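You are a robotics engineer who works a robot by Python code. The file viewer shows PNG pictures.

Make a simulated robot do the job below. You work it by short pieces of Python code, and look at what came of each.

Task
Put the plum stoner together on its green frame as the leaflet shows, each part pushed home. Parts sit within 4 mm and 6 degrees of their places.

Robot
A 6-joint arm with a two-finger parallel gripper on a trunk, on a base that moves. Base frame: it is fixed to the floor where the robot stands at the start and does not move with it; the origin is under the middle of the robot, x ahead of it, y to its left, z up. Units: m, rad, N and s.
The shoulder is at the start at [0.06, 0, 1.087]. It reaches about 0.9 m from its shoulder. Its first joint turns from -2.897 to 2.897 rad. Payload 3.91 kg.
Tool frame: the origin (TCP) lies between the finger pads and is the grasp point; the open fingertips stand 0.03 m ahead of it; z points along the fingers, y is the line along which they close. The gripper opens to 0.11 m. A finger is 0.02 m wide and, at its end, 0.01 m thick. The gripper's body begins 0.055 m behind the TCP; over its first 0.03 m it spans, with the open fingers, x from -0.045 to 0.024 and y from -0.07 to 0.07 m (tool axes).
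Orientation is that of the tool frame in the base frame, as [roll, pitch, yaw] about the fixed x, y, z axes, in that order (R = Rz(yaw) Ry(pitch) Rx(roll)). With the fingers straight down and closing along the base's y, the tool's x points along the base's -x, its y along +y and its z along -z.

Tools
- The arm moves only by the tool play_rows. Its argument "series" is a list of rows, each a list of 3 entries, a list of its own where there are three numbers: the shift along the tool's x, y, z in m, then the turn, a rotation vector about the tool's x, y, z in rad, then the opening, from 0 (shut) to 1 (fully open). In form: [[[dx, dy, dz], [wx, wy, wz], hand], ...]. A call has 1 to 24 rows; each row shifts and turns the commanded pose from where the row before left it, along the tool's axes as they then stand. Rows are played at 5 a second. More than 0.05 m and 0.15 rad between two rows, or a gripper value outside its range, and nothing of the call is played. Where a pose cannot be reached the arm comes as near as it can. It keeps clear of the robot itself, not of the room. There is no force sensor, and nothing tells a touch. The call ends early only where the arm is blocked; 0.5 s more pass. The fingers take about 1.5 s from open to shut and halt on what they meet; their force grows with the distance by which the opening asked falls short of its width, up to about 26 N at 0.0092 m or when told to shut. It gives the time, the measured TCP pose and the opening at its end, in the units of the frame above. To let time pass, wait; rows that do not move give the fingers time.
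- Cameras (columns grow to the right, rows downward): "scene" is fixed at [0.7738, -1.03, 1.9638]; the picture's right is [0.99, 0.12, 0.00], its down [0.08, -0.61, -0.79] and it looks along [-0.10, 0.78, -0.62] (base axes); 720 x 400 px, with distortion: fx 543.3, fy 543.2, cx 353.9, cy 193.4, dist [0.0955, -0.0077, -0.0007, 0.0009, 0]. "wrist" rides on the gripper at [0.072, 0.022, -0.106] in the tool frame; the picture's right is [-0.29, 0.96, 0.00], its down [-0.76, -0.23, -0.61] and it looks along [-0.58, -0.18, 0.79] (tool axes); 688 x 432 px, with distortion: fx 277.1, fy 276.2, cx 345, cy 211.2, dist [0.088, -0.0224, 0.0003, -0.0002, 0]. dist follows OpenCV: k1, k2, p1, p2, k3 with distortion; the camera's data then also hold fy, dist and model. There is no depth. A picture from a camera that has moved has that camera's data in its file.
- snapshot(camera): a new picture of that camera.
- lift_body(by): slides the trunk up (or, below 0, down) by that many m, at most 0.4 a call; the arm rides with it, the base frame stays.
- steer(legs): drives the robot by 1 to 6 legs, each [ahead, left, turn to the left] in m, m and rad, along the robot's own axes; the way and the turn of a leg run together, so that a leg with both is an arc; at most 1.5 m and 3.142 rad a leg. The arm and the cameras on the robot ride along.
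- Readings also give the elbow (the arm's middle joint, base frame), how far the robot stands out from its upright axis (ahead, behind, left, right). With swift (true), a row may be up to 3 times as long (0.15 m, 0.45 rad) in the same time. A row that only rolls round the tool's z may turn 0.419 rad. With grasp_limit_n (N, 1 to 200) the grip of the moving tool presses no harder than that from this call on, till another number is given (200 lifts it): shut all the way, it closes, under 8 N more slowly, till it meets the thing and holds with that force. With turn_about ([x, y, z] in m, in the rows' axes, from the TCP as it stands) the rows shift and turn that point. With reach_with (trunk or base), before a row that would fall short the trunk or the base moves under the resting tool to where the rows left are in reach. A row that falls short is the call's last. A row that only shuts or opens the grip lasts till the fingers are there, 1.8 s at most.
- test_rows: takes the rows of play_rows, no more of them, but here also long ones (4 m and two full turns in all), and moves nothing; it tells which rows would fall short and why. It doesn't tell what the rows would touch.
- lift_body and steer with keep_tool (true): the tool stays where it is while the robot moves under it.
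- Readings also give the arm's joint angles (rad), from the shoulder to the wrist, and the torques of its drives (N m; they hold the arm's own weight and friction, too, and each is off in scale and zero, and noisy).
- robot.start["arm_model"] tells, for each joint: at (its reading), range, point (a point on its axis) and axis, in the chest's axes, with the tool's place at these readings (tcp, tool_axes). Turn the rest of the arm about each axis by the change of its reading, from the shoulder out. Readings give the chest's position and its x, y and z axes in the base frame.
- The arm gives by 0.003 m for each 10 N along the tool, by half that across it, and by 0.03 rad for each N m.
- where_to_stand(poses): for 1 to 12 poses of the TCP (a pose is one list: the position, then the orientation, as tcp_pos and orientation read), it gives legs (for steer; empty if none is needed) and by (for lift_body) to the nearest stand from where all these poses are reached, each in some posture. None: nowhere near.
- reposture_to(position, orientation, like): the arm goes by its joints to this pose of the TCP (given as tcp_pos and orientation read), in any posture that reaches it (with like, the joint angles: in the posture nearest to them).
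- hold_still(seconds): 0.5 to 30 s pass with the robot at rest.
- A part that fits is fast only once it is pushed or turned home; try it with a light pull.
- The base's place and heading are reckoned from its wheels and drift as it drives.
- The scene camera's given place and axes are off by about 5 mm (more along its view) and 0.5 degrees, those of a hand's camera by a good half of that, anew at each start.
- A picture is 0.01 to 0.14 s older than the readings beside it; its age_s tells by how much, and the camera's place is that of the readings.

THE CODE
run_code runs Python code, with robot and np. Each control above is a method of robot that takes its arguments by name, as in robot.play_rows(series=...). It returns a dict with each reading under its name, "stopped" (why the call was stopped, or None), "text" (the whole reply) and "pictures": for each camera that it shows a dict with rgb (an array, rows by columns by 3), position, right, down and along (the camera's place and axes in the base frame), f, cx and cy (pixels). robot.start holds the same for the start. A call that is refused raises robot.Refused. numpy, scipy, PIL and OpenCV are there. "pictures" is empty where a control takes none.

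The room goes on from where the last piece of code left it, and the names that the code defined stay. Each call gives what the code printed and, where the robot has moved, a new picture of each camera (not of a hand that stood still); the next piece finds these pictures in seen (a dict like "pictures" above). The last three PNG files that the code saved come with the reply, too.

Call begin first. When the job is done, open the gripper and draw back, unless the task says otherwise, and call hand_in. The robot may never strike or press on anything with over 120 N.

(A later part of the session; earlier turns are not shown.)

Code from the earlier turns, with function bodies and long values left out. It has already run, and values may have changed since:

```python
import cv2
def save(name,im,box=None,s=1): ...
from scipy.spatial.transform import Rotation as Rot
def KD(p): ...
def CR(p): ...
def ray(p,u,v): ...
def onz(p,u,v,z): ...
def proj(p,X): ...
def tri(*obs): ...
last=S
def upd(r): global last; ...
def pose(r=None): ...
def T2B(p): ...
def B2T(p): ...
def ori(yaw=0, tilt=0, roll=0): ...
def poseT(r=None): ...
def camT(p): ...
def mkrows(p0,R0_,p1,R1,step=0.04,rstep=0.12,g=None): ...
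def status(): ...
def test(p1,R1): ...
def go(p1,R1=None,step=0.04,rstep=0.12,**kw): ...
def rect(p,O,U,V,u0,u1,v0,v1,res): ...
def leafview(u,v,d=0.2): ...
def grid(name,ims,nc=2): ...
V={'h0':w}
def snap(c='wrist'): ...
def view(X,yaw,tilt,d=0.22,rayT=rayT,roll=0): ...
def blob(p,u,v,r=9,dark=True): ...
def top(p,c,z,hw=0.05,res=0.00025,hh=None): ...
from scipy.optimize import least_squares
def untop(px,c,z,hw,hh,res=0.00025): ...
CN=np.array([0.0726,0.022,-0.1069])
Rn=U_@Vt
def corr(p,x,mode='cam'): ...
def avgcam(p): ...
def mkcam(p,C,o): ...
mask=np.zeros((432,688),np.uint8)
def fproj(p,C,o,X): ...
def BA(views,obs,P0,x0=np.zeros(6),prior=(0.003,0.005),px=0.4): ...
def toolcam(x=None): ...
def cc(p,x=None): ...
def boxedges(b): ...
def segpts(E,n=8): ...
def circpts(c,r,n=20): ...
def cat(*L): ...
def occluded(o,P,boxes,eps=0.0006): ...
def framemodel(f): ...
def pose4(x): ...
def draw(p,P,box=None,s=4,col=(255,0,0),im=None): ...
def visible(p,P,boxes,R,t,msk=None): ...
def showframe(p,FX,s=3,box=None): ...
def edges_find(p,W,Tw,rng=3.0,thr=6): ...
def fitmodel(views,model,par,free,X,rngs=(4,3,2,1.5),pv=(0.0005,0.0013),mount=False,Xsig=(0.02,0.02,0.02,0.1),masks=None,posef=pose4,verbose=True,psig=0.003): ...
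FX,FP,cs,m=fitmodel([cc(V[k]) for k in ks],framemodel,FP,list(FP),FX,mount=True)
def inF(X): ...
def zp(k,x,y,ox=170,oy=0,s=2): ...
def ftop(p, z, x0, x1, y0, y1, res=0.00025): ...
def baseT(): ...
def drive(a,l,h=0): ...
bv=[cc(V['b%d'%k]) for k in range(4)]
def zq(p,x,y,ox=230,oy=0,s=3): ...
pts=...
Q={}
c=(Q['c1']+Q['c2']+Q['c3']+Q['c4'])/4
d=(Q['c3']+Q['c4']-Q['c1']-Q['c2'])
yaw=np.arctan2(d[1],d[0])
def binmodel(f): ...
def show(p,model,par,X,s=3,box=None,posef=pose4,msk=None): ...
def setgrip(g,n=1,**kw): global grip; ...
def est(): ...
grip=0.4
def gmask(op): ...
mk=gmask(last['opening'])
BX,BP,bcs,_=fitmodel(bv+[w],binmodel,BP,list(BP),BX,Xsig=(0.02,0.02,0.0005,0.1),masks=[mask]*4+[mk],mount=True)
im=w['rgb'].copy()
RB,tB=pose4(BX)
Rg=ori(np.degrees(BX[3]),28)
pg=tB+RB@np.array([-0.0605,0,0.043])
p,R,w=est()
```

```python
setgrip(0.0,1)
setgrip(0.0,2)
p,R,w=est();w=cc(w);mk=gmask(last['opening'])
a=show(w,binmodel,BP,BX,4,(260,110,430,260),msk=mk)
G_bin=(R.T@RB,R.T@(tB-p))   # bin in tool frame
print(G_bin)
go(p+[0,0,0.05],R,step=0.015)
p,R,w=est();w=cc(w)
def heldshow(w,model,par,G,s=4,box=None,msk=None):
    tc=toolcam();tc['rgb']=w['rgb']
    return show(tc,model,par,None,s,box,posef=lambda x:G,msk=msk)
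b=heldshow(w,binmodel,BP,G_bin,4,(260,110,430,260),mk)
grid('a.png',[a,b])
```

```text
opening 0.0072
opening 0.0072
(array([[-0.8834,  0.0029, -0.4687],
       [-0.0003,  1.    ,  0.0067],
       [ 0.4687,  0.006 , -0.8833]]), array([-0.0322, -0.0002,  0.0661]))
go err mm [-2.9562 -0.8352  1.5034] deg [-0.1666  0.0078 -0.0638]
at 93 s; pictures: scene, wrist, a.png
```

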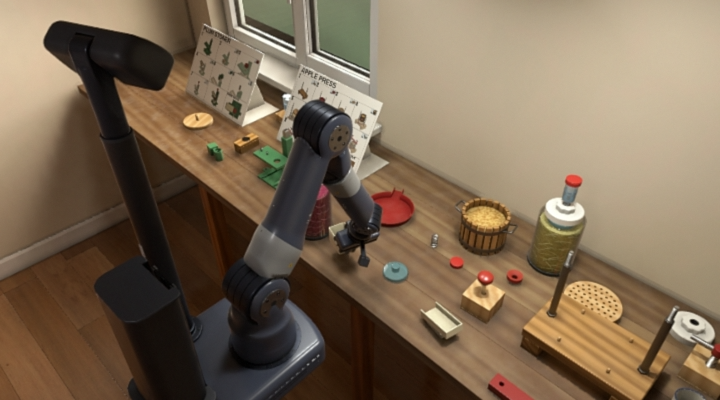

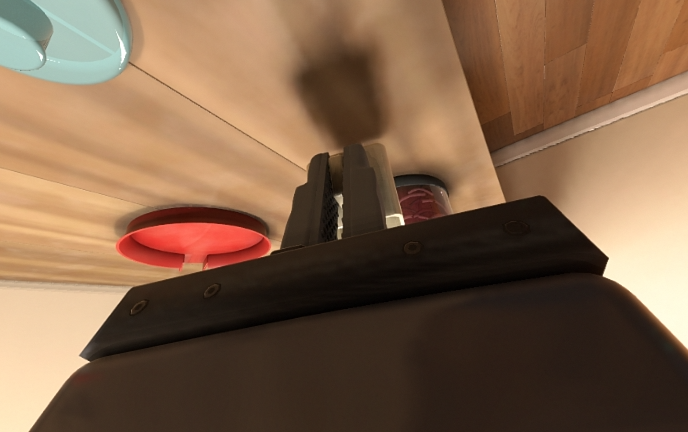

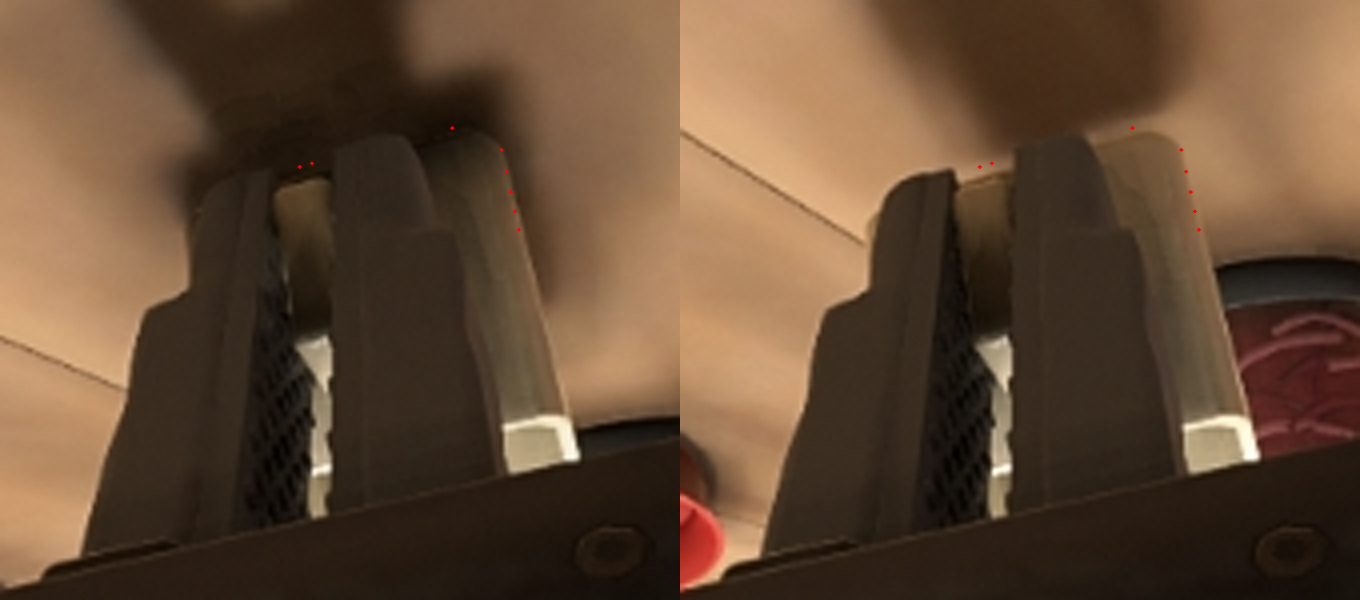

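```python
go([0.43,-0.50,1.02],Rg)
go([0.45,-0.62,1.15],ori(0,20))
status()
drive(0.0,0.28)
status()
go([0.47,0.06,1.10],ori(0,0))
V['g0']=snap()
mk=gmask(last['opening'])
save('a.png',show(cc(V['g0']),framemodel,FP,FX,3,(200,0,500,260),msk=mk))
```

```text
go err mm [ 0.8903 -0.1595 -1.7   ] deg [0.2931 0.0892 0.0432]
go err mm [-0.6128 -0.0649  0.4   ] deg [-0.0316 -0.3973  0.0795]
t 97.3 tcpT [ 0.4494 -0.6201  1.1504] z [ 0.3485 -0.     -0.9373] y [-0.0014  1.     -0.0006] open 0.0072 q [0.248, 0.096, 0.0, 1.716, 0.101, 0.986, -0.288]
base [ 0.0041  0.2751 -0.001 ]
t 101.7 tcpT [0.4506 0.1943 1.152 ] z [ 0.3476 -0.0037 -0.9376] y [ 0.0095  1.     -0.0004] open 0.0072 q [0.248, 0.098, 0.0, 1.712, 0.101, 0.988, -0.286]
go err mm [ 0.0514 -0.0797 -2.3   ] deg [0.0339 0.0573 0.0912]
at 103 s; pictures: scene, wrist, a.png
```

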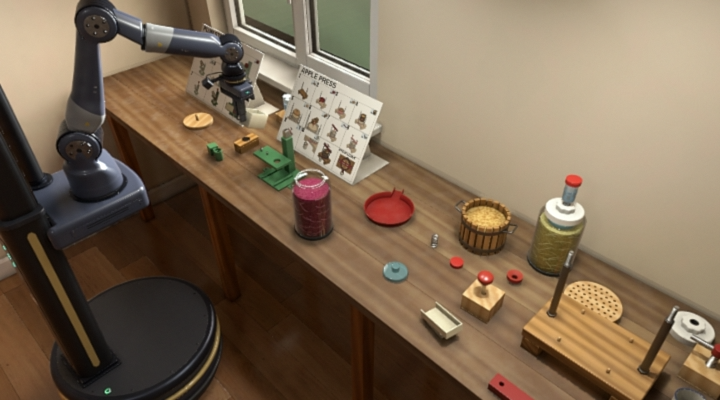

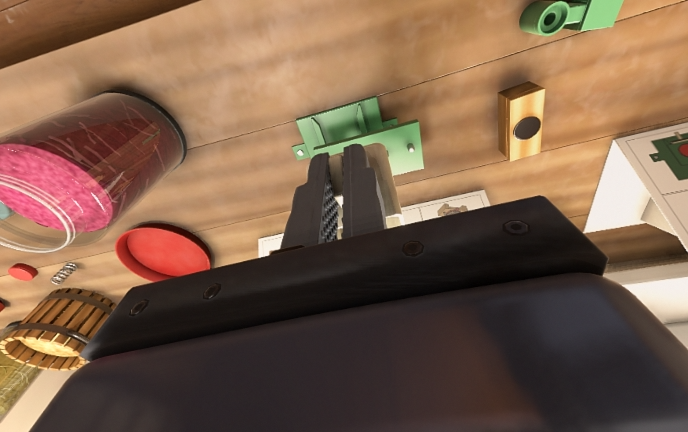

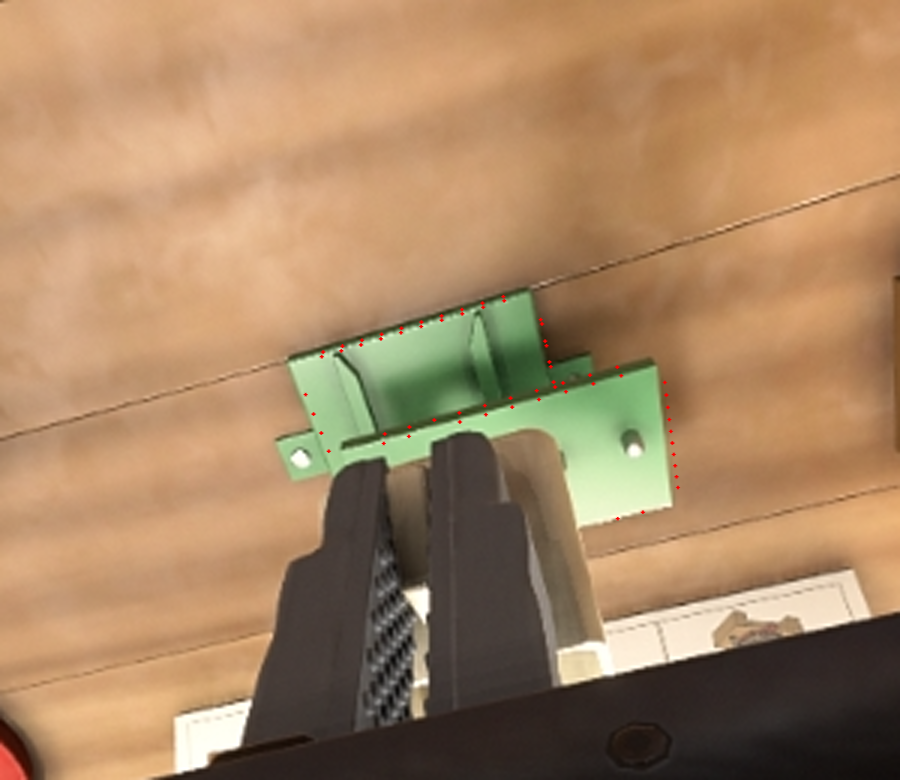

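```python
def heldmask(mk,boxes,G):
    m=mk.copy();tc=toolcam()
    for b in boxes:
        P=np.array([[x,y,z] for x in b[0:2] for y in b[2:4] for z in b[4:6]])@G[0].T+G[1]
        h=cv2.convexHull(np.round(fproj(tc,CR(tc),tc['position'],P)).astype(np.int32))
        cv2.fillConvexPoly(m,h,0);cv2.polylines(m,[h],True,0,9)
    return m
mkb=heldmask(mk,binmodel(BP)[2],G_bin)
go([0.50,0.14,1.03],ori(0,10));V['g1']=snap()
go([0.46,0.15,0.96],ori(0,20));V['g2']=snap()
go([0.42,0.036,0.96],ori(0,20));V['g3']=snap()
ks=['g0','g1','g2','g3']
FX,_,cs,_=fitmodel([cc(V[k]) for k in ks],framemodel,FP,[],FX,masks=[mkb]*4,Xsig=(0.02,0.02,0.001,0.1))
grid('a.png',[show(c,framemodel,FP,FX,3,msk=mkb) for c in cs],2)
```

```text
go err mm [ 0.7384  0.7074 -0.7   ] deg [-0.0335  0.0305  0.2   ]
go err mm [-0.5816  1.7123  2.5   ] deg [ 0.0855 -0.111  -0.1639]
go err mm [ 1.6446 -0.0381 -3.4   ] deg [ 0.0321  0.1183 -0.1263]
X [ 0.5654  0.0327  0.7997 -0.0185] +- [0.0004 0.0004 0.0004 0.0022] n [56, 107, 72, 48] rms 0.46
at 107 s; pictures: scene, wrist, a.png
```

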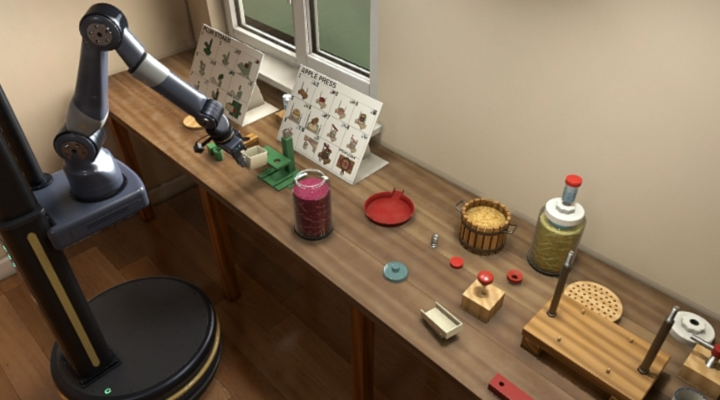

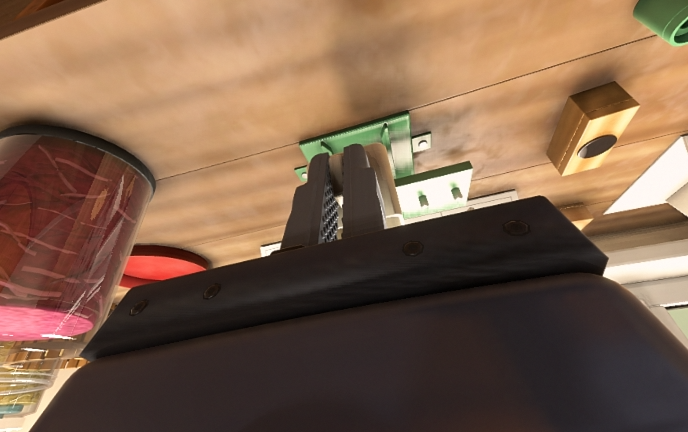

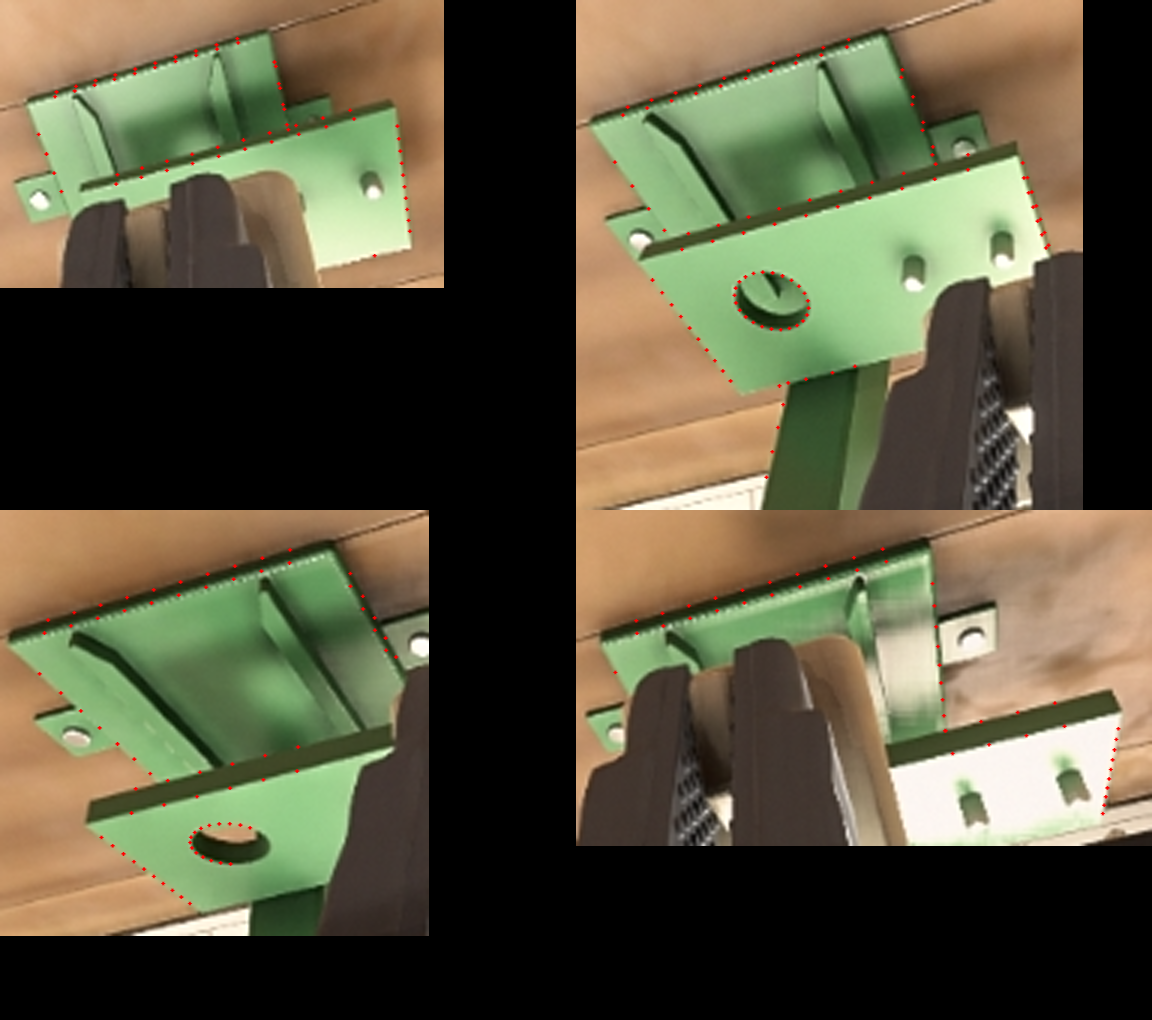

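```python
def rel(dp,drv=(0,0,0),step=0.01,rstep=0.1,pad=0,**kw):
    p0,R0_=poseT();R1=Rot.from_rotvec(np.array(drv,float)).as_matrix()@R0_
    rows=mkrows(p0,R0_,p0+np.array(dp,float),R1,step,rstep)+[[[0,0,0],[0,0,0],float(grip)]]*pad
    for i in range(0,len(rows),24):
        r=upd(robot.play_rows(series=rows[i:i+24],**kw))
        if r['stopped']: break
    return r
def fine(p1,R1,n=2,tol=0.0006,rtol=0.004,**kw):
    for i in range(n+1):
        p,R,w=est();dp=p1-p;dr=Rot.from_matrix(R1@R.T).as_rotvec()
        if i==n or (np.abs(dp).max()<tol and np.abs(dr).max()<rtol): break
        rel(dp,dr,pad=2,**kw)
    print('fine err mm',-dp*1000,'deg',-np.degrees(dr))
    return p,R,w
def toolfor(G,xyz,yaw=0):
    RF,tF=pose4(FX);Ro=RF@Rot.from_euler('z',yaw).as_matrix();to=tF+RF@np.array(xyz)
    R=Ro@G[0].T;return to-R@G[1],R
def partinF(G,p,R):
    RF,tF=pose4(FX);return RF.T@(p+R@G[1]-tF),np.degrees(Rot.from_matrix(RF.T@R@G[0]).as_rotvec())
p1,R1=toolfor(G_bin,(-0.10,0,0.05));print(p1);print(test(*toolfor(G_bin,(0,0,0.007))))
go(p1,R1)
p1,R1=toolfor(G_bin,(-0.095,0,0.009))
go(p1,R1,step=0.015)
p,R,w=fine(p1,R1);status()
print(partinF(G_bin,p,R))
save('a.png',show(cc(w),framemodel,FP,FX,4,(230,100,500,270),msk=mkb))
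save('b.png',snap('scene')['rgb'],(210,120,320,210),8)
```

```text
[0.406  0.0355 0.893 ]
every row is in reach
go err mm [-0.8964 -0.3111  1.8123] deg [ 0.1017 -0.0719 -0.0409]
go err mm [ 1.2821 -2.1007  0.4123] deg [ 0.1017 -0.0719 -0.0409]
fine err mm [-0.4955 -0.9179 -0.8007] deg [-0.5549  0.0935  0.0972]
t 110.4 tcpT [0.4104 0.0345 0.8513] z [ 0.4661 -0.0103 -0.8847] y [ 0.0161  0.9999 -0.0032] open 0.0072 q [0.759, 0.826, 0.0, 1.929, 1.527, 0.323, -2.213]
(array([-0.0955, -0.0012,  0.0081]), array([-0.5565,  0.0833,  0.0972]))
at 110 s; pictures: scene, wrist, a.png, b.png
```

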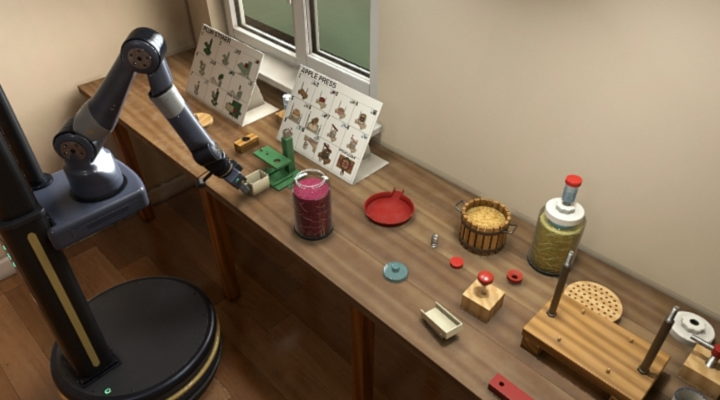

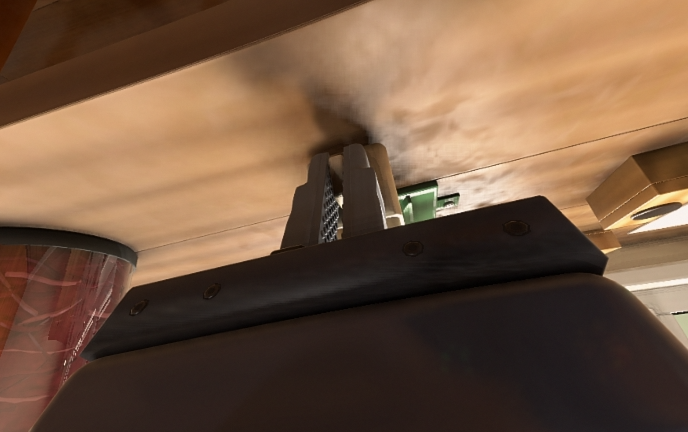

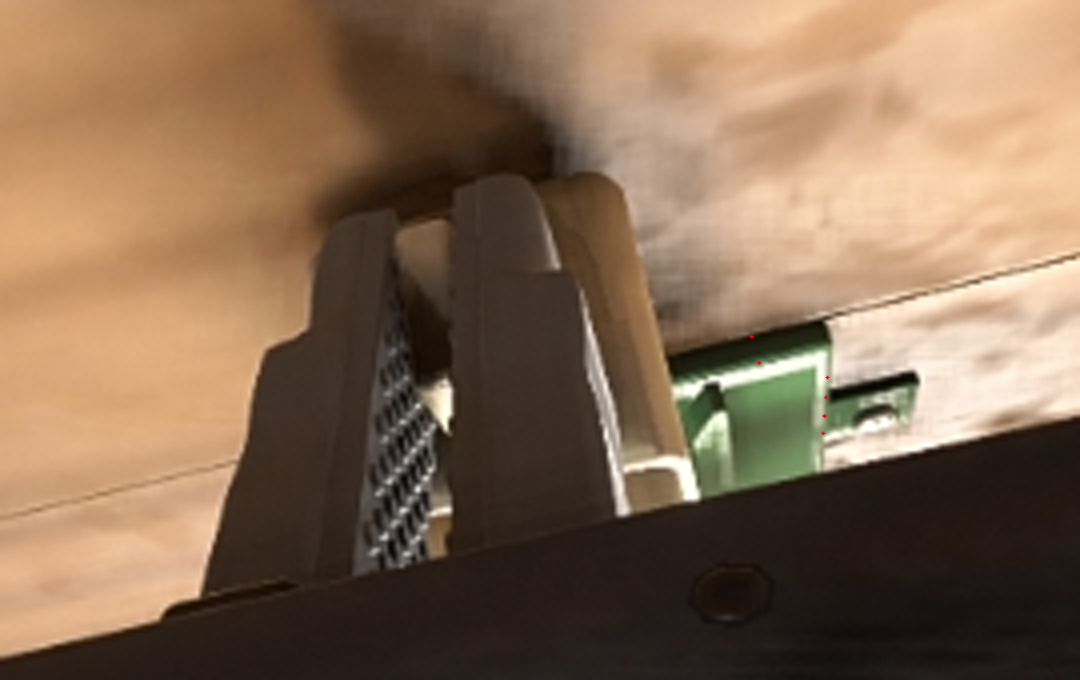

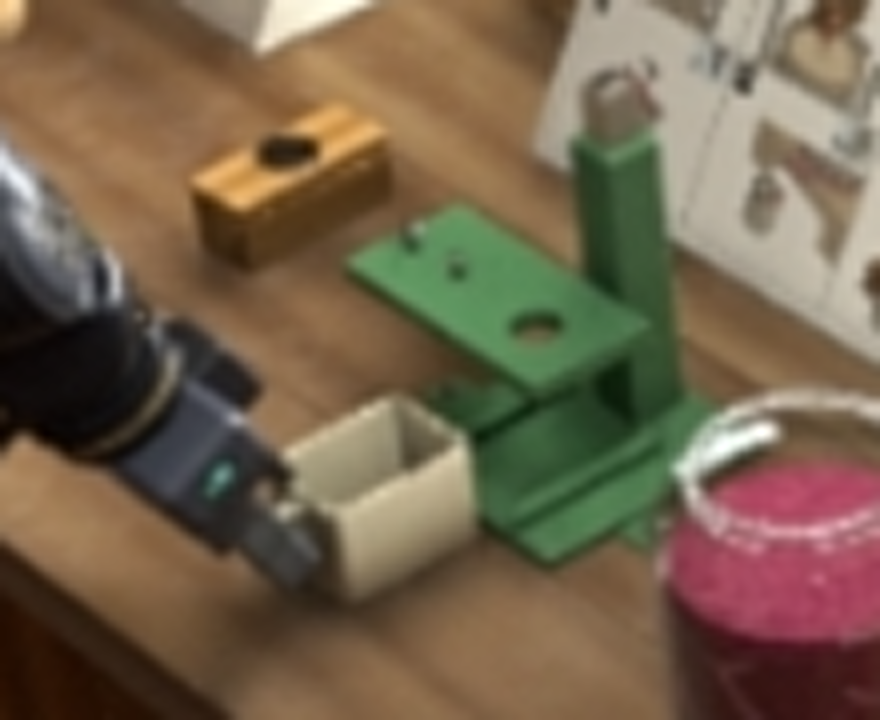

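```python
RF,tF=pose4(FX)
def rep(G):
    p,R,w=est();a,b=partinF(G,p,R);print('part mm',(a*1000).round(1),'deg',b.round(2),'tq',last['joint torques'],'op',last['opening']);return p,R,w
rel(RF@[0.025,0.001,0.001],step=0.006,pad=1);p,R,w=rep(G_bin)
rel(RF@[0.025,0,0],step=0.006,pad=1);p,R,w=rep(G_bin)
rel(RF@[0.025,0,0],step=0.006,pad=1);p,R,w=rep(G_bin)
save('a.png',show(cc(w),framemodel,FP,FX,4,(230,100,500,270),msk=mkb))
save('b.png',snap('scene')['rgb'],(210,120,320,210),8)
```

```text
part mm [-84.8  -0.1  12. ] deg [-0.69  1.09 -0.16] tq [-12.6, -19.69, 0.01, -10.36, 1.37, 2.03, -0.04] op 0.0077
STOPPED stopped in row 4: the arm was blocked; the commanded pose is now the measured one
part mm [-83.4   1.4   8.4] deg [-0.8   2.94 -0.18] tq [-4.7, -20.17, 0.1, -6.02, 0.87, 0.86, -0.05] op 0.0073
STOPPED stopped in row 6: the arm was blocked; the commanded pose is now the measured one
part mm [-84.3   1.8   9.3] deg [-0.82  5.29 -0.51] tq [-6.04, -18.24, -0.03, -5.73, 0.84, 0.54, -0.01] op 0.0073
at 115 s; pictures: scene, wrist, a.png, b.png
```

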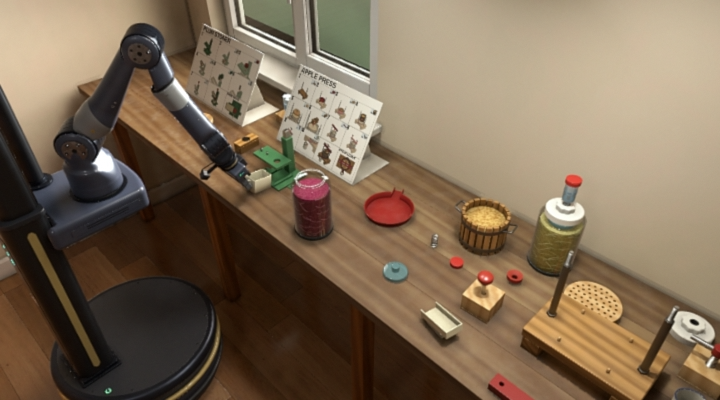

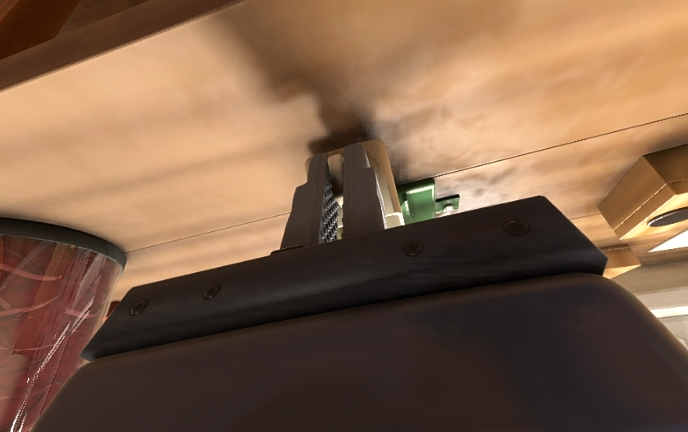

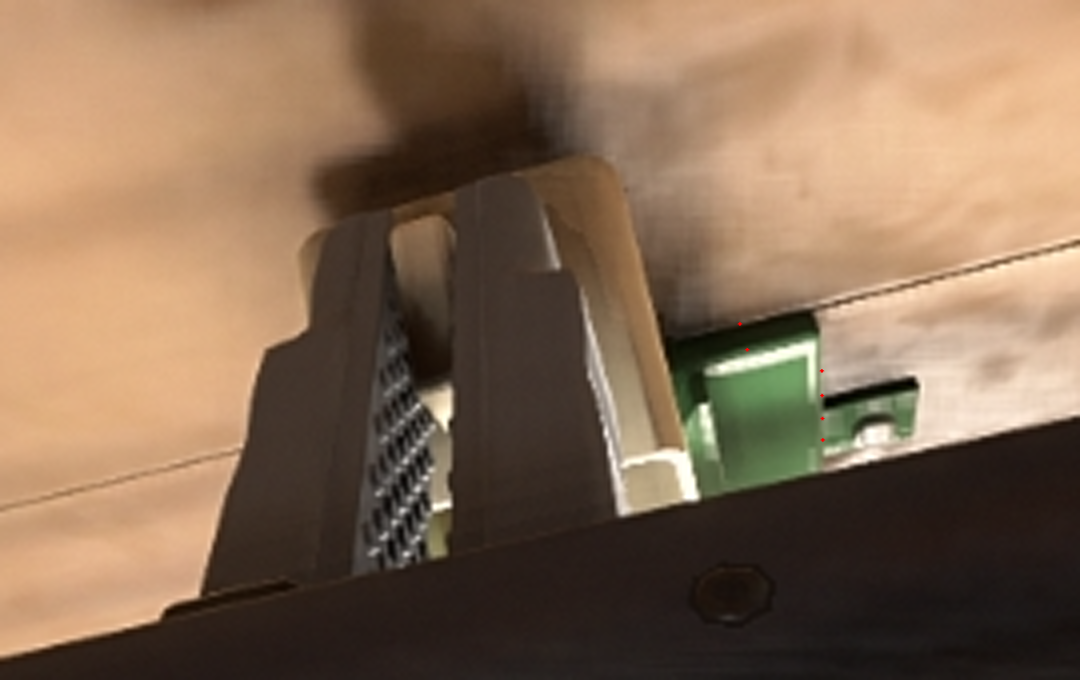

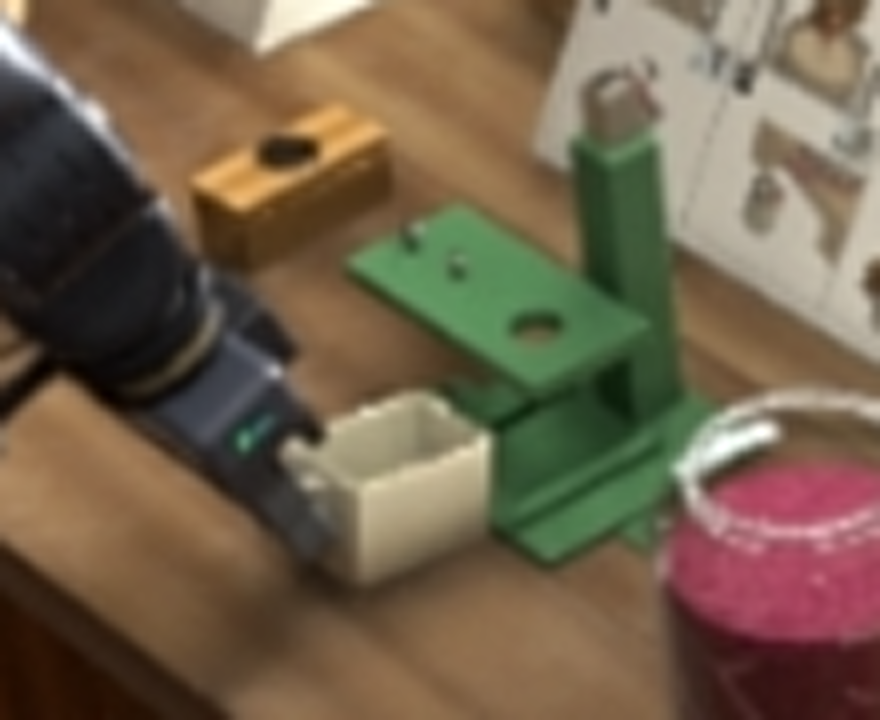

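```python
rel(RF@[-0.015,0,0.012],step=0.006,pad=1);p,R,w=rep(G_bin)
def fitheld(w,model,par,G,msk,sig=(0.003,0.001,0.003,0.01,0.1,0.01),rngs=(5,3,2,1.5),piv=np.zeros(3)):
    tc=toolcam();tc['rgb']=w['rgb']
    def pf(x):
        dR=Rot.from_rotvec(x[3:]).as_matrix();return dR@G[0],piv+dR@(G[1]-piv)+x[:3]
    X,_,cs,_=fitmodel([tc],model,par,[],np.zeros(6),rngs=rngs,pv=(1e-6,1e-6),Xsig=sig,masks=[msk],posef=pf)
    return pf(X)
save('a.png',w['rgb'],(280,120,420,250),8)
save('b.png',snap('scene')['rgb'],(210,120,320,210),8)
```

```text
part mm [-96.9  -0.4  21.1] deg [-0.68  4.78 -0.51] tq [-0.04, -17.75, 0.08, -2.6, 0.1, 0.04, 0.02] op 0.0073
at 117 s; pictures: scene, wrist, a.png, b.png
```

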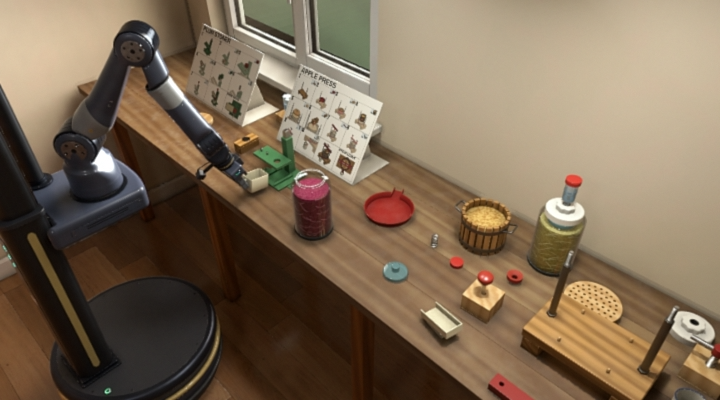

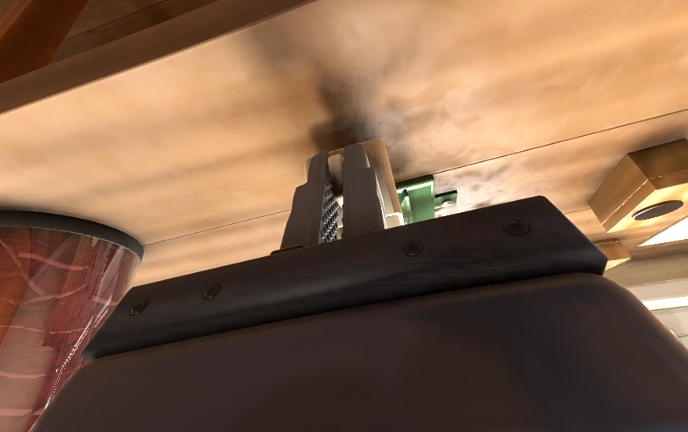

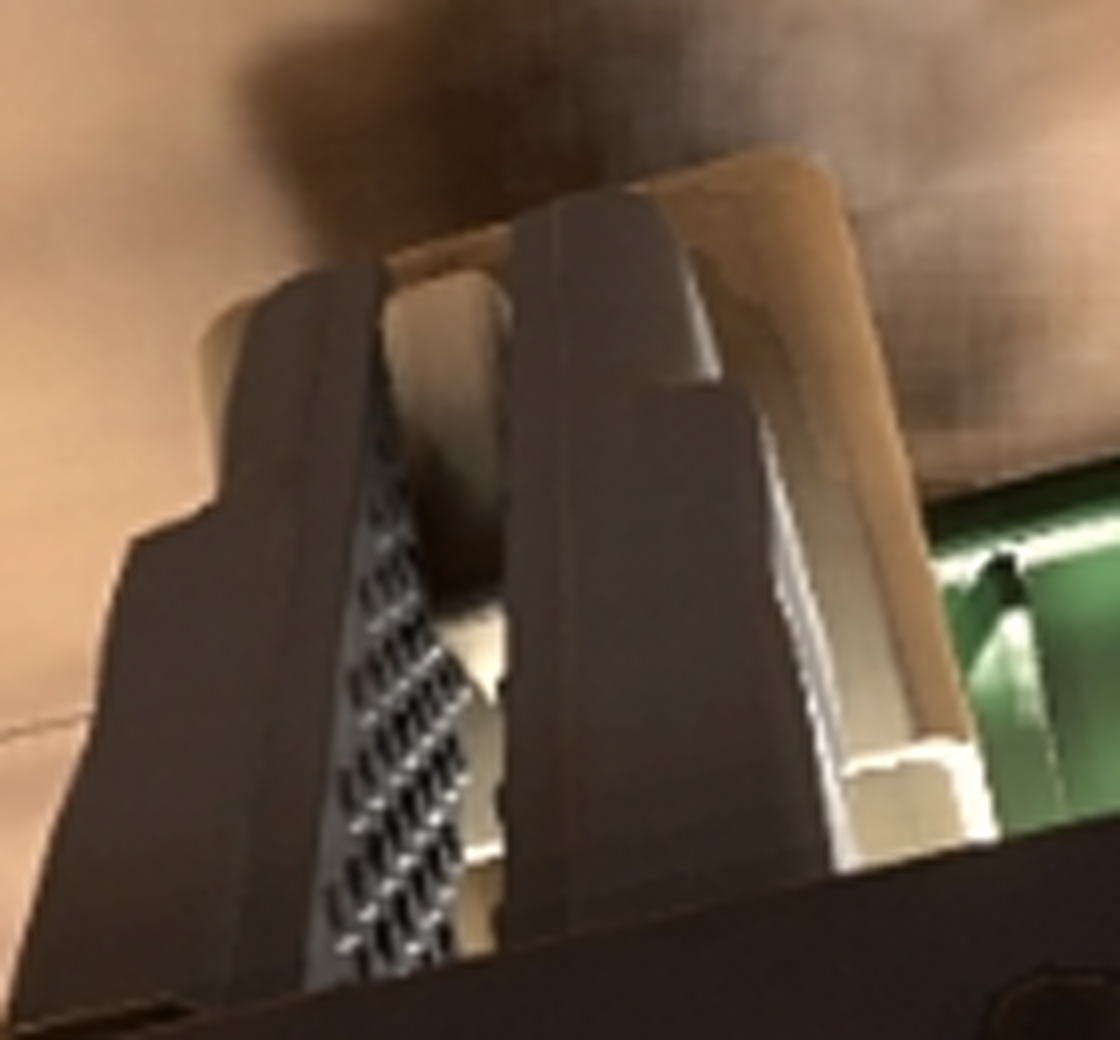

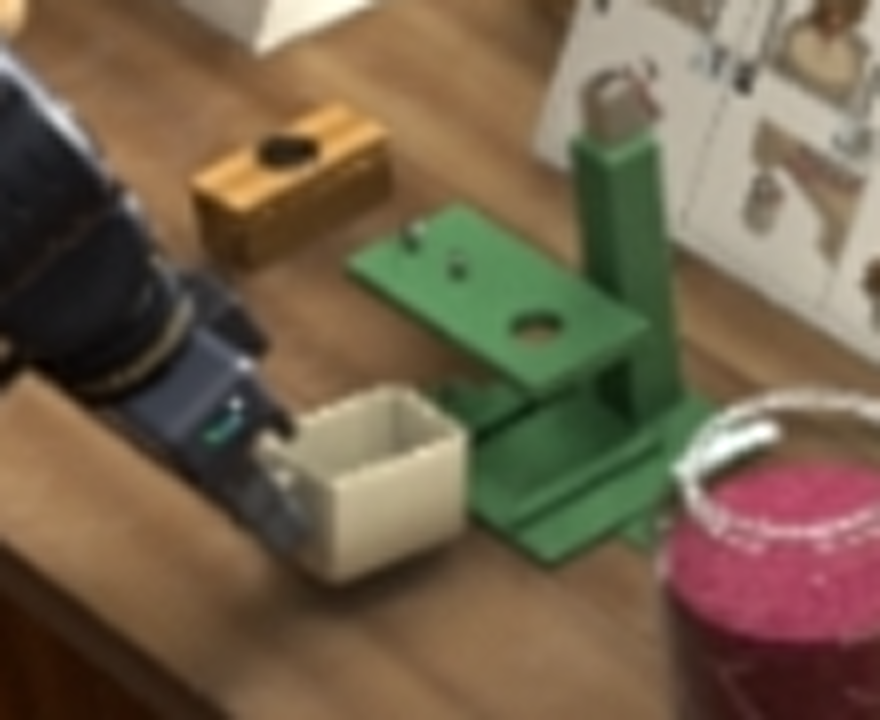

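```python
tc=toolcam()
def px8(x,y): return np.array([(x+0.5)/8-0.5+280,(y+0.5)/8-0.5+120])
hl=BP['hl']
feats=[((-hl,0,0),px8(700,167)),((-hl,0,0),px8(450,240)),((-hl,0,BP['h']),px8(890,750)),((BP['x0'],0,BP['z0']),px8(445,272)),((BP['x0'],0,BP['z1']),px8(475,612)),((hl,0,BP['h']),px8(485,860))]
def Gx(x):
    dR=Rot.from_rotvec([0,x[2],0]).as_matrix();piv=np.array([-0.003,0,0.018]);return dR@G_bin[0],piv+dR@(G_bin[1]-piv)+[x[0],0,x[1]]
def rs(x):
    R_,t_=Gx(x);out=[]
    for P,uv in feats:
        o,d=ray(tc,*uv);X=R_@np.array(P)+t_;n=np.cross(d,R_[:,1]);n/=np.linalg.norm(n);out.append((X-o)@n/0.0004)
    return np.r_[out,x[:2]/0.002]
s=least_squares(rs,np.zeros(3),x_scale=0.001);print(s.x,np.degrees(s.x[2]),s.fun)
G2=Gx(s.x);print(partinF(G2,p,R))
```

```text
[-0.0076  0.0096  0.3017] 17.286976024614628 [-7.8007 -7.6302 -7.1638  8.955   6.1484  7.278  -3.7799  4.7898]
(array([-0.0979, -0.0005,  0.0032]), array([-0.6018, 22.0716, -0.4904]))
at 117 s; pictures: none, as the robot has not moved
```

```python
feats[-1]=((-hl,0,BP['h']),px8(485,860))
s=least_squares(rs,np.zeros(3),x_scale=0.001);print(s.x,np.degrees(s.x[2]),s.fun)
G2=Gx(s.x);print(partinF(G2,p,R))
save('a.png',heldshow(w,binmodel,BP,G2,8,(280,120,420,250),np.full((432,688),255,np.uint8)))
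```

```text
[-0.0007 -0.0014  0.1026] 5.8772580902652525 [-0.2953 -0.1648  1.2045  1.17   -1.0577 -0.9825 -0.3356 -0.7104]
(array([-0.1004, -0.0004,  0.0182]), array([-0.6561, 10.6619, -0.5013]))
at 117 s; pictures: a.png
```

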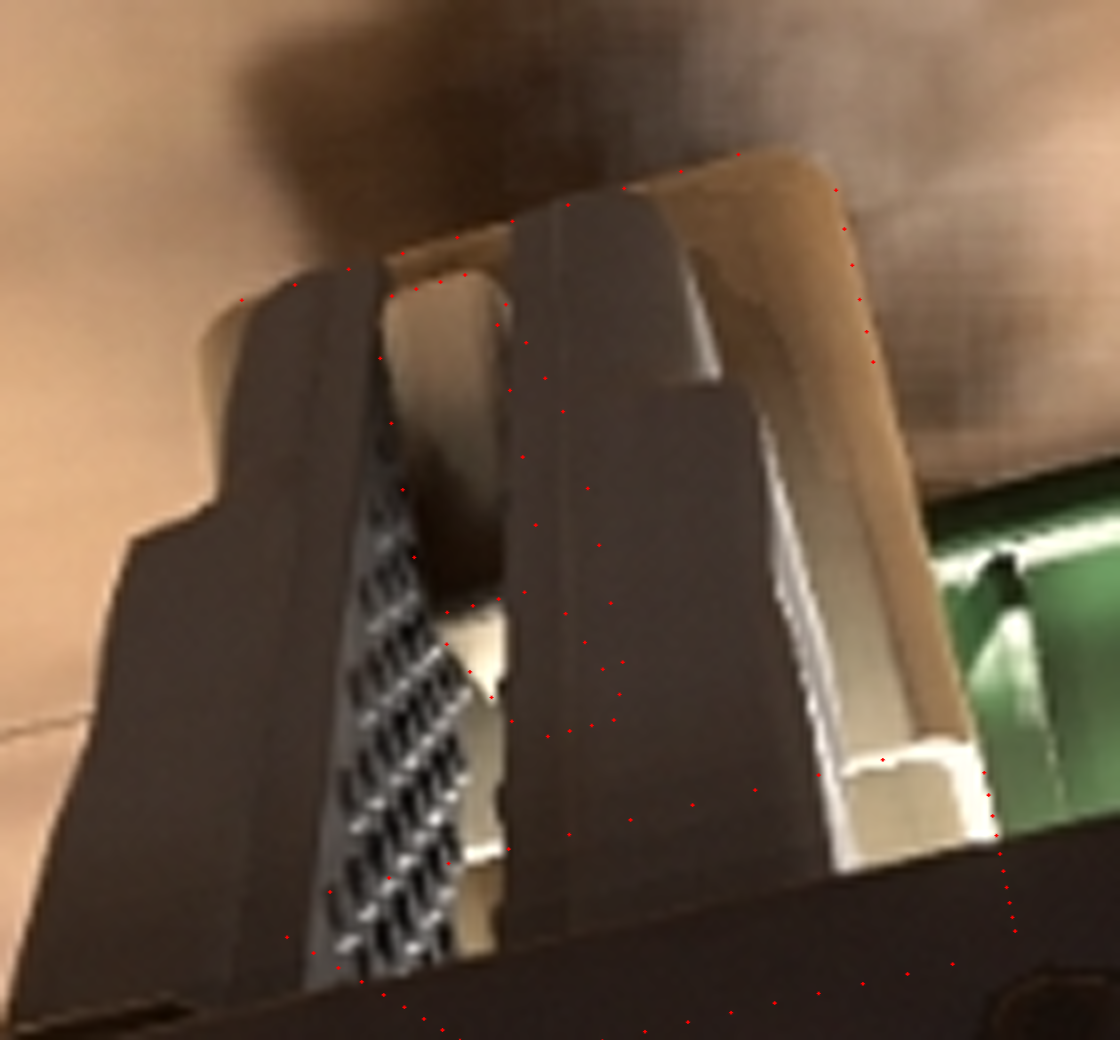

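```python
G_bin=G2
def guard(d,dist,step=0.004,maxlag=0.003,G=None,quiet=False,**kw):
    d=np.array(d,float);d/=np.linalg.norm(d);p0,R0_,w=est();done=0;log=[]
    while done<dist-1e-9:
        s_=min(step,dist-done);r=rel(d*s_,step=0.003,pad=1,**kw);done+=s_
        p,R,w=est();mv=p-p0;lag=done-mv@d;side=mv-d*(mv@d)
        log.append((done,lag))
        if not quiet:
            extra=''
            if G is not None: a,b=partinF(G,p,R);extra=' part %s %s'%((a*1000).round(1),b.round(1))
            print('cmd %.1f lag %.1f side %s'%(done*1000,lag*1000,(side*1000).round(1)),extra,'tq',[round(t,1) for t in last['joint torques']],last['opening'])
        if r['stopped'] or lag>maxlag or np.linalg.norm(side)>maxlag+0.001: print('guard halt');return False,p,R,w
    return True,p,R,w
p1,R1=toolfor(G_bin,(-0.097,0,0.018));go(p1,R1,step=0.01,rstep=0.05)
p1,R1=toolfor(G_bin,(-0.095,0,0.0118));p,R,w=fine(p1,R1);print(partinF(G_bin,p,R))
ok,p,R,w=guard(RF[:,0],0.04,0.004,G=G_bin)
save('b.png',snap('scene')['rgb'],(210,120,320,210),8)
```

```text
go err mm [-0.9696  1.0578  0.5776] deg [-0.1593  0.1962 -0.1518]
fine err mm [ 0.1575  0.4948 -0.3879] deg [0.0759 0.04   0.2017]
(array([-0.0949,  0.0008,  0.0114]), array([0.0751, 0.0414, 0.2017]))
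cmd 4.0 lag -0.6 side [-0.  -0.1 -0.7]  part [-90.3   0.6  10.6] [0.1 0.1 0.2] tq [0.0, -18.1, -0.0, -1.8, 0.2, 0.4, -0.1] 0.0072
cmd 8.0 lag -1.6 side [-0.  -0.4 -0. ]  part [-85.3   0.3  11.3] [0.1 0.1 0.1] tq [0.1, -18.3, -0.0, -1.9, 0.3, 0.5, -0.0] 0.0072
cmd 12.0 lag -0.7 side [0.  0.3 0.6]  part [-82.2   1.   11.9] [0.1 0.1 0.2] tq [0.1, -19.1, -0.0, -1.9, 0.1, 0.4, -0.0] 0.0072
cmd 16.0 lag -0.5 side [0.  0.2 0.5]  part [-78.4   0.9  11.8] [0.  0.1 0.2] tq [0.3, -19.1, 0.0, -1.6, 0.2, 0.5, -0.1] 0.0072
cmd 20.0 lag -0.7 side [0.  0.1 0.2]  part [-74.2   0.7  11.5] [0.1 0.1 0.1] tq [-0.1, -19.3, 0.1, -2.0, 0.1, 0.4, 0.0] 0.0072
cmd 24.0 lag -1.3 side [-0.  -0.6  0.2]  part [-69.7   0.1  11.6] [0.1 0.1 0.2] tq [-0.1, -19.8, 0.0, -2.1, 0.1, 0.3, 0.0] 0.0072
cmd 28.0 lag -1.3 side [-0.  -0.   1.3]  part [-65.6   0.7  12.6] [0.  0.1 0.2] tq [0.1, -18.6, 0.1, -2.1, 0.2, 0.4, -0.1] 0.0072
cmd 32.0 lag 0.1 side [-0.  -0.2  0.4]  part [-63.    0.6  11.7] [0.1 0.1 0.2] tq [-0.4, -19.6, 0.0, -1.9, 0.3, 0.3, -0.1] 0.0072
cmd 36.0 lag -0.8 side [0.  0.3 0.5]  part [-58.1   0.9  11.8] [0.  0.1 0.1] tq [0.7, -19.9, 0.1, -2.3, 0.1, 0.5, -0.0] 0.0072
cmd 40.0 lag -0.9 side [0.  0.1 0.4]  part [-54.1   0.7  11.7] [0.  0.1 0.1] tq [-0.2, -19.0, 0.1, -2.0, 0.2, 0.5, -0.1] 0.0072
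at 126 s; pictures: scene, wrist, b.png
```

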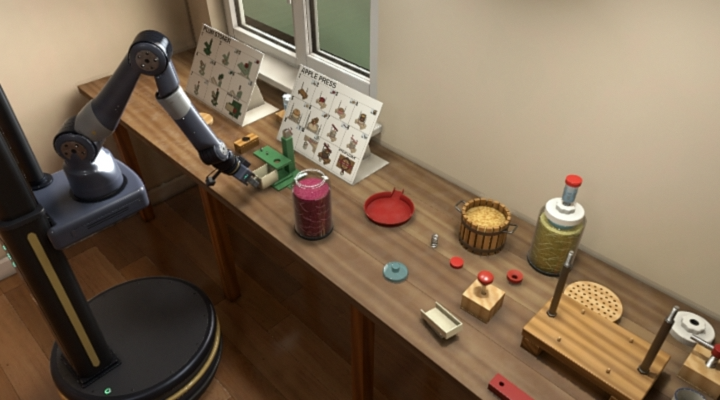

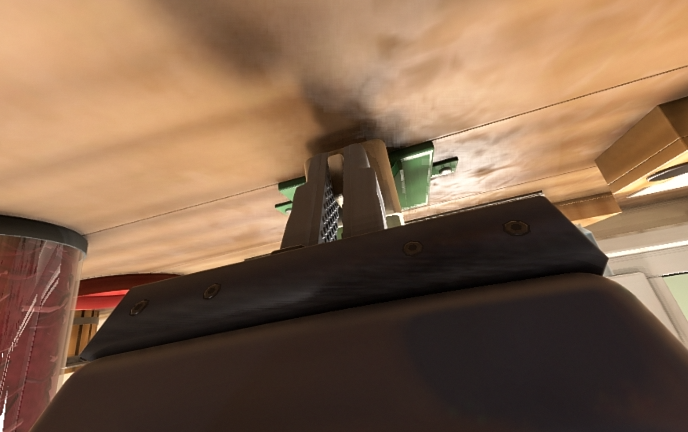

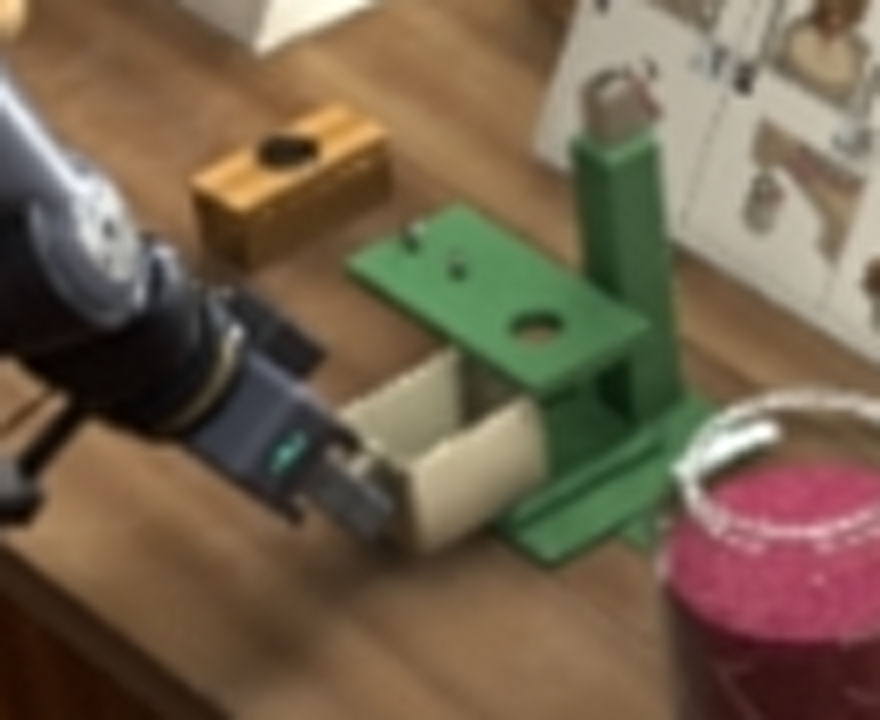

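```python
ok,p,R,w=guard(RF[:,0],0.04,0.005,G=G_bin)
if ok:
    ok,p,R,w=guard([0,0,-1],0.0045,0.0015,maxlag=0.002,G=G_bin)
save('b.png',snap('scene')['rgb'],(210,120,320,210),8)
```

```text
cmd 5.0 lag -0.4 side [-0.  -0.7  1.1]  part [-48.6   0.1  12.8] [0.  0.1 0.2] tq [0.7, -19.8, -0.0, -2.4, 0.1, 0.5, -0.0] 0.0072
cmd 10.0 lag -1.1 side [-0.  -0.6 -0.9]  part [-42.9   0.2  10.8] [0.1 0.1 0.2] tq [0.1, -19.4, -0.0, -2.3, 0.3, 0.4, -0.1] 0.0072
cmd 15.0 lag 0.2 side [0.  0.2 1.1]  part [-39.3   1.   12.8] [0.1 0.1 0.1] tq [0.4, -19.3, 0.0, -2.4, 0.2, 0.4, -0.1] 0.0072
cmd 20.0 lag 0.1 side [-0.  -0.5  0.2]  part [-34.2   0.2  11.9] [0.  0.1 0.1] tq [-0.2, -19.8, 0.0, -2.3, 0.2, 0.4, -0.1] 0.0072
cmd 25.0 lag -0.3 side [-0.  -0.7  0.6]  part [-28.7   0.1  12.4] [0.  0.1 0.2] tq [0.3, -19.9, 0.0, -2.5, 0.2, 0.4, -0.1] 0.0072
cmd 30.0 lag -0.3 side [-0.  -0.5 -0.3]  part [-23.8   0.2  11.4] [-0.   0.1  0.2] tq [0.7, -20.7, 0.1, -2.6, 0.2, 0.4, -0.0] 0.0072
cmd 35.0 lag -0.9 side [-0.  -0.1  0.6]  part [-18.2   0.8  12.3] [0.1 0.1 0.2] tq [-0.3, -20.5, 0.1, -2.6, 0.2, 0.3, 0.0] 0.0072
cmd 40.0 lag -1.0 side [0.  0.5 0. ]  part [-13.1   1.2  11.8] [0.  0.1 0.1] tq [-0.7, -20.4, 0.0, -2.2, 0.2, 0.4, -0.1] 0.0072
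cmd 1.5 lag 0.8 side [-0.3 -1.3  0. ]  part [-13.4   0.2  11. ] [0.1 0.1 0.3] tq [0.5, -21.1, 0.0, -2.4, 0.2, 0.3, -0.0] 0.0072
cmd 3.0 lag 1.1 side [-0.8  0.3  0. ]  part [-13.8   1.5  10. ] [-0.  -0.1  0.2] tq [-0.8, -19.9, 0.0, -2.3, 0.1, 0.2, 0.0] 0.0072
cmd 4.5 lag 2.5 side [-0.9  0.4  0. ]  part [-13.8   1.5   9.9] [-0.1 -0.1  0.1] tq [-0.1, -18.6, 0.1, -1.6, 0.1, 0.2, -0.0] 0.0072
guard halt
at 134 s; pictures: scene, wrist, b.png
```

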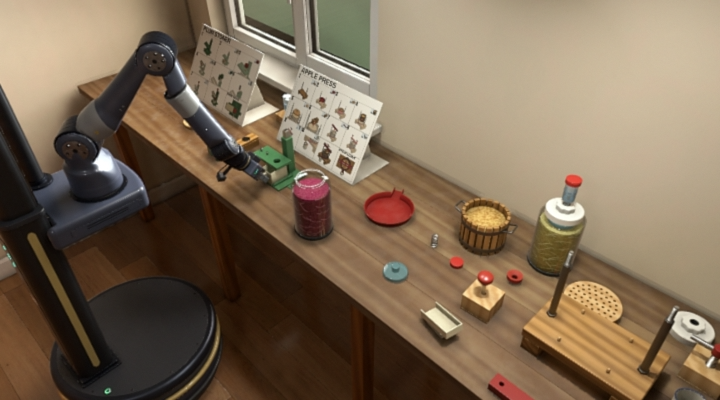

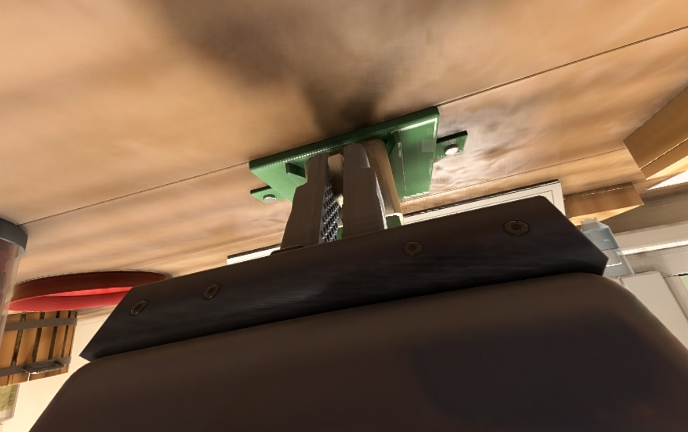

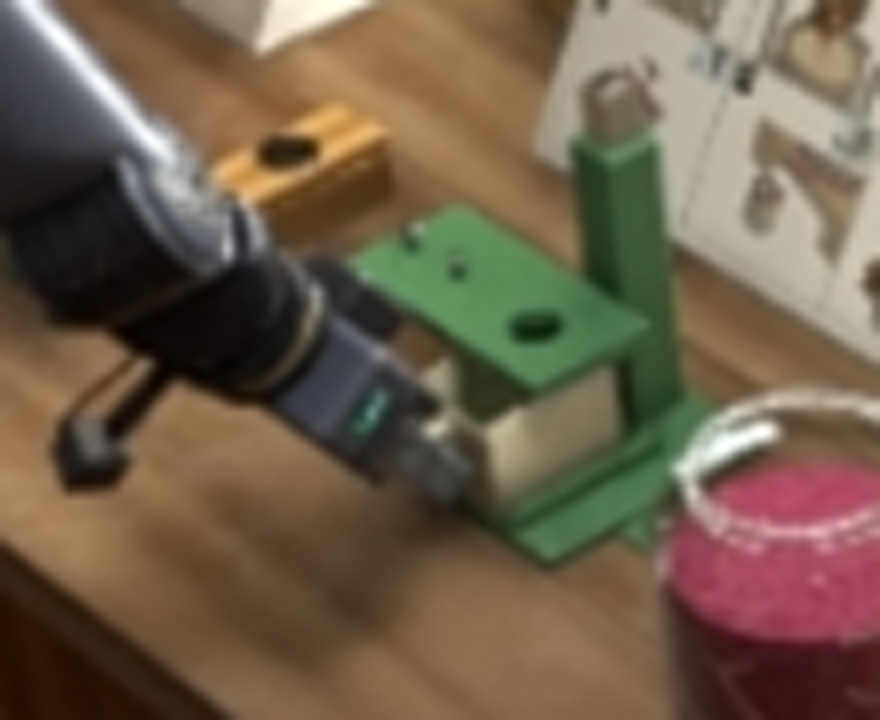

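```python
rel([0,0,0.001],pad=1)
setgrip(0.4,1);setgrip(0.4,2)
p,R,w=est();w=cc(w);mk=gmask(last['opening'])
_,_,cs,_=fitmodel([w],framemodel,FP,[],FX,masks=[heldmask(mk,binmodel(BP)[2],G_bin)],Xsig=(1e-4,1e-4,1e-4,1e-4),pv=(0.001,0.002))
w=cs[0]
BX2,_,cs,_=fitmodel([w],binmodel,BP,[],np.r_[tF+RF@[-0.0135,0,0.008],FX[3]],masks=[mk],Xsig=(0.003,0.003,0.002,0.03),pv=(1e-6,1e-6))
print(RF.T@(BX2[:3]-tF),np.degrees(BX2[3]-FX[3]))
a=show(w,binmodel,BP,BX2,5,(240,90,480,260),msk=mk)
P,T,B=framemodel(FP);a=draw(w,P[visible(w,P,B,RF,tF,mk)]@RF.T+tF,(240,90,480,260),5,(0,0,255),a)
save('a.png',a)
```

```text
opening 0.0441
opening 0.0441
X [ 0.5654  0.0327  0.7997 -0.0185] +- [0.0001 0.0001 0.0001 0.0001] n [15] rms 0.36
X [ 0.5506  0.0333  0.8107 -0.0388] +- [0.0007 0.0004 0.0003 0.008 ] n [55] rms 0.6
[-0.0148  0.0003  0.011 ] -1.1625419518890672
at 136 s; pictures: scene, wrist, a.png
```

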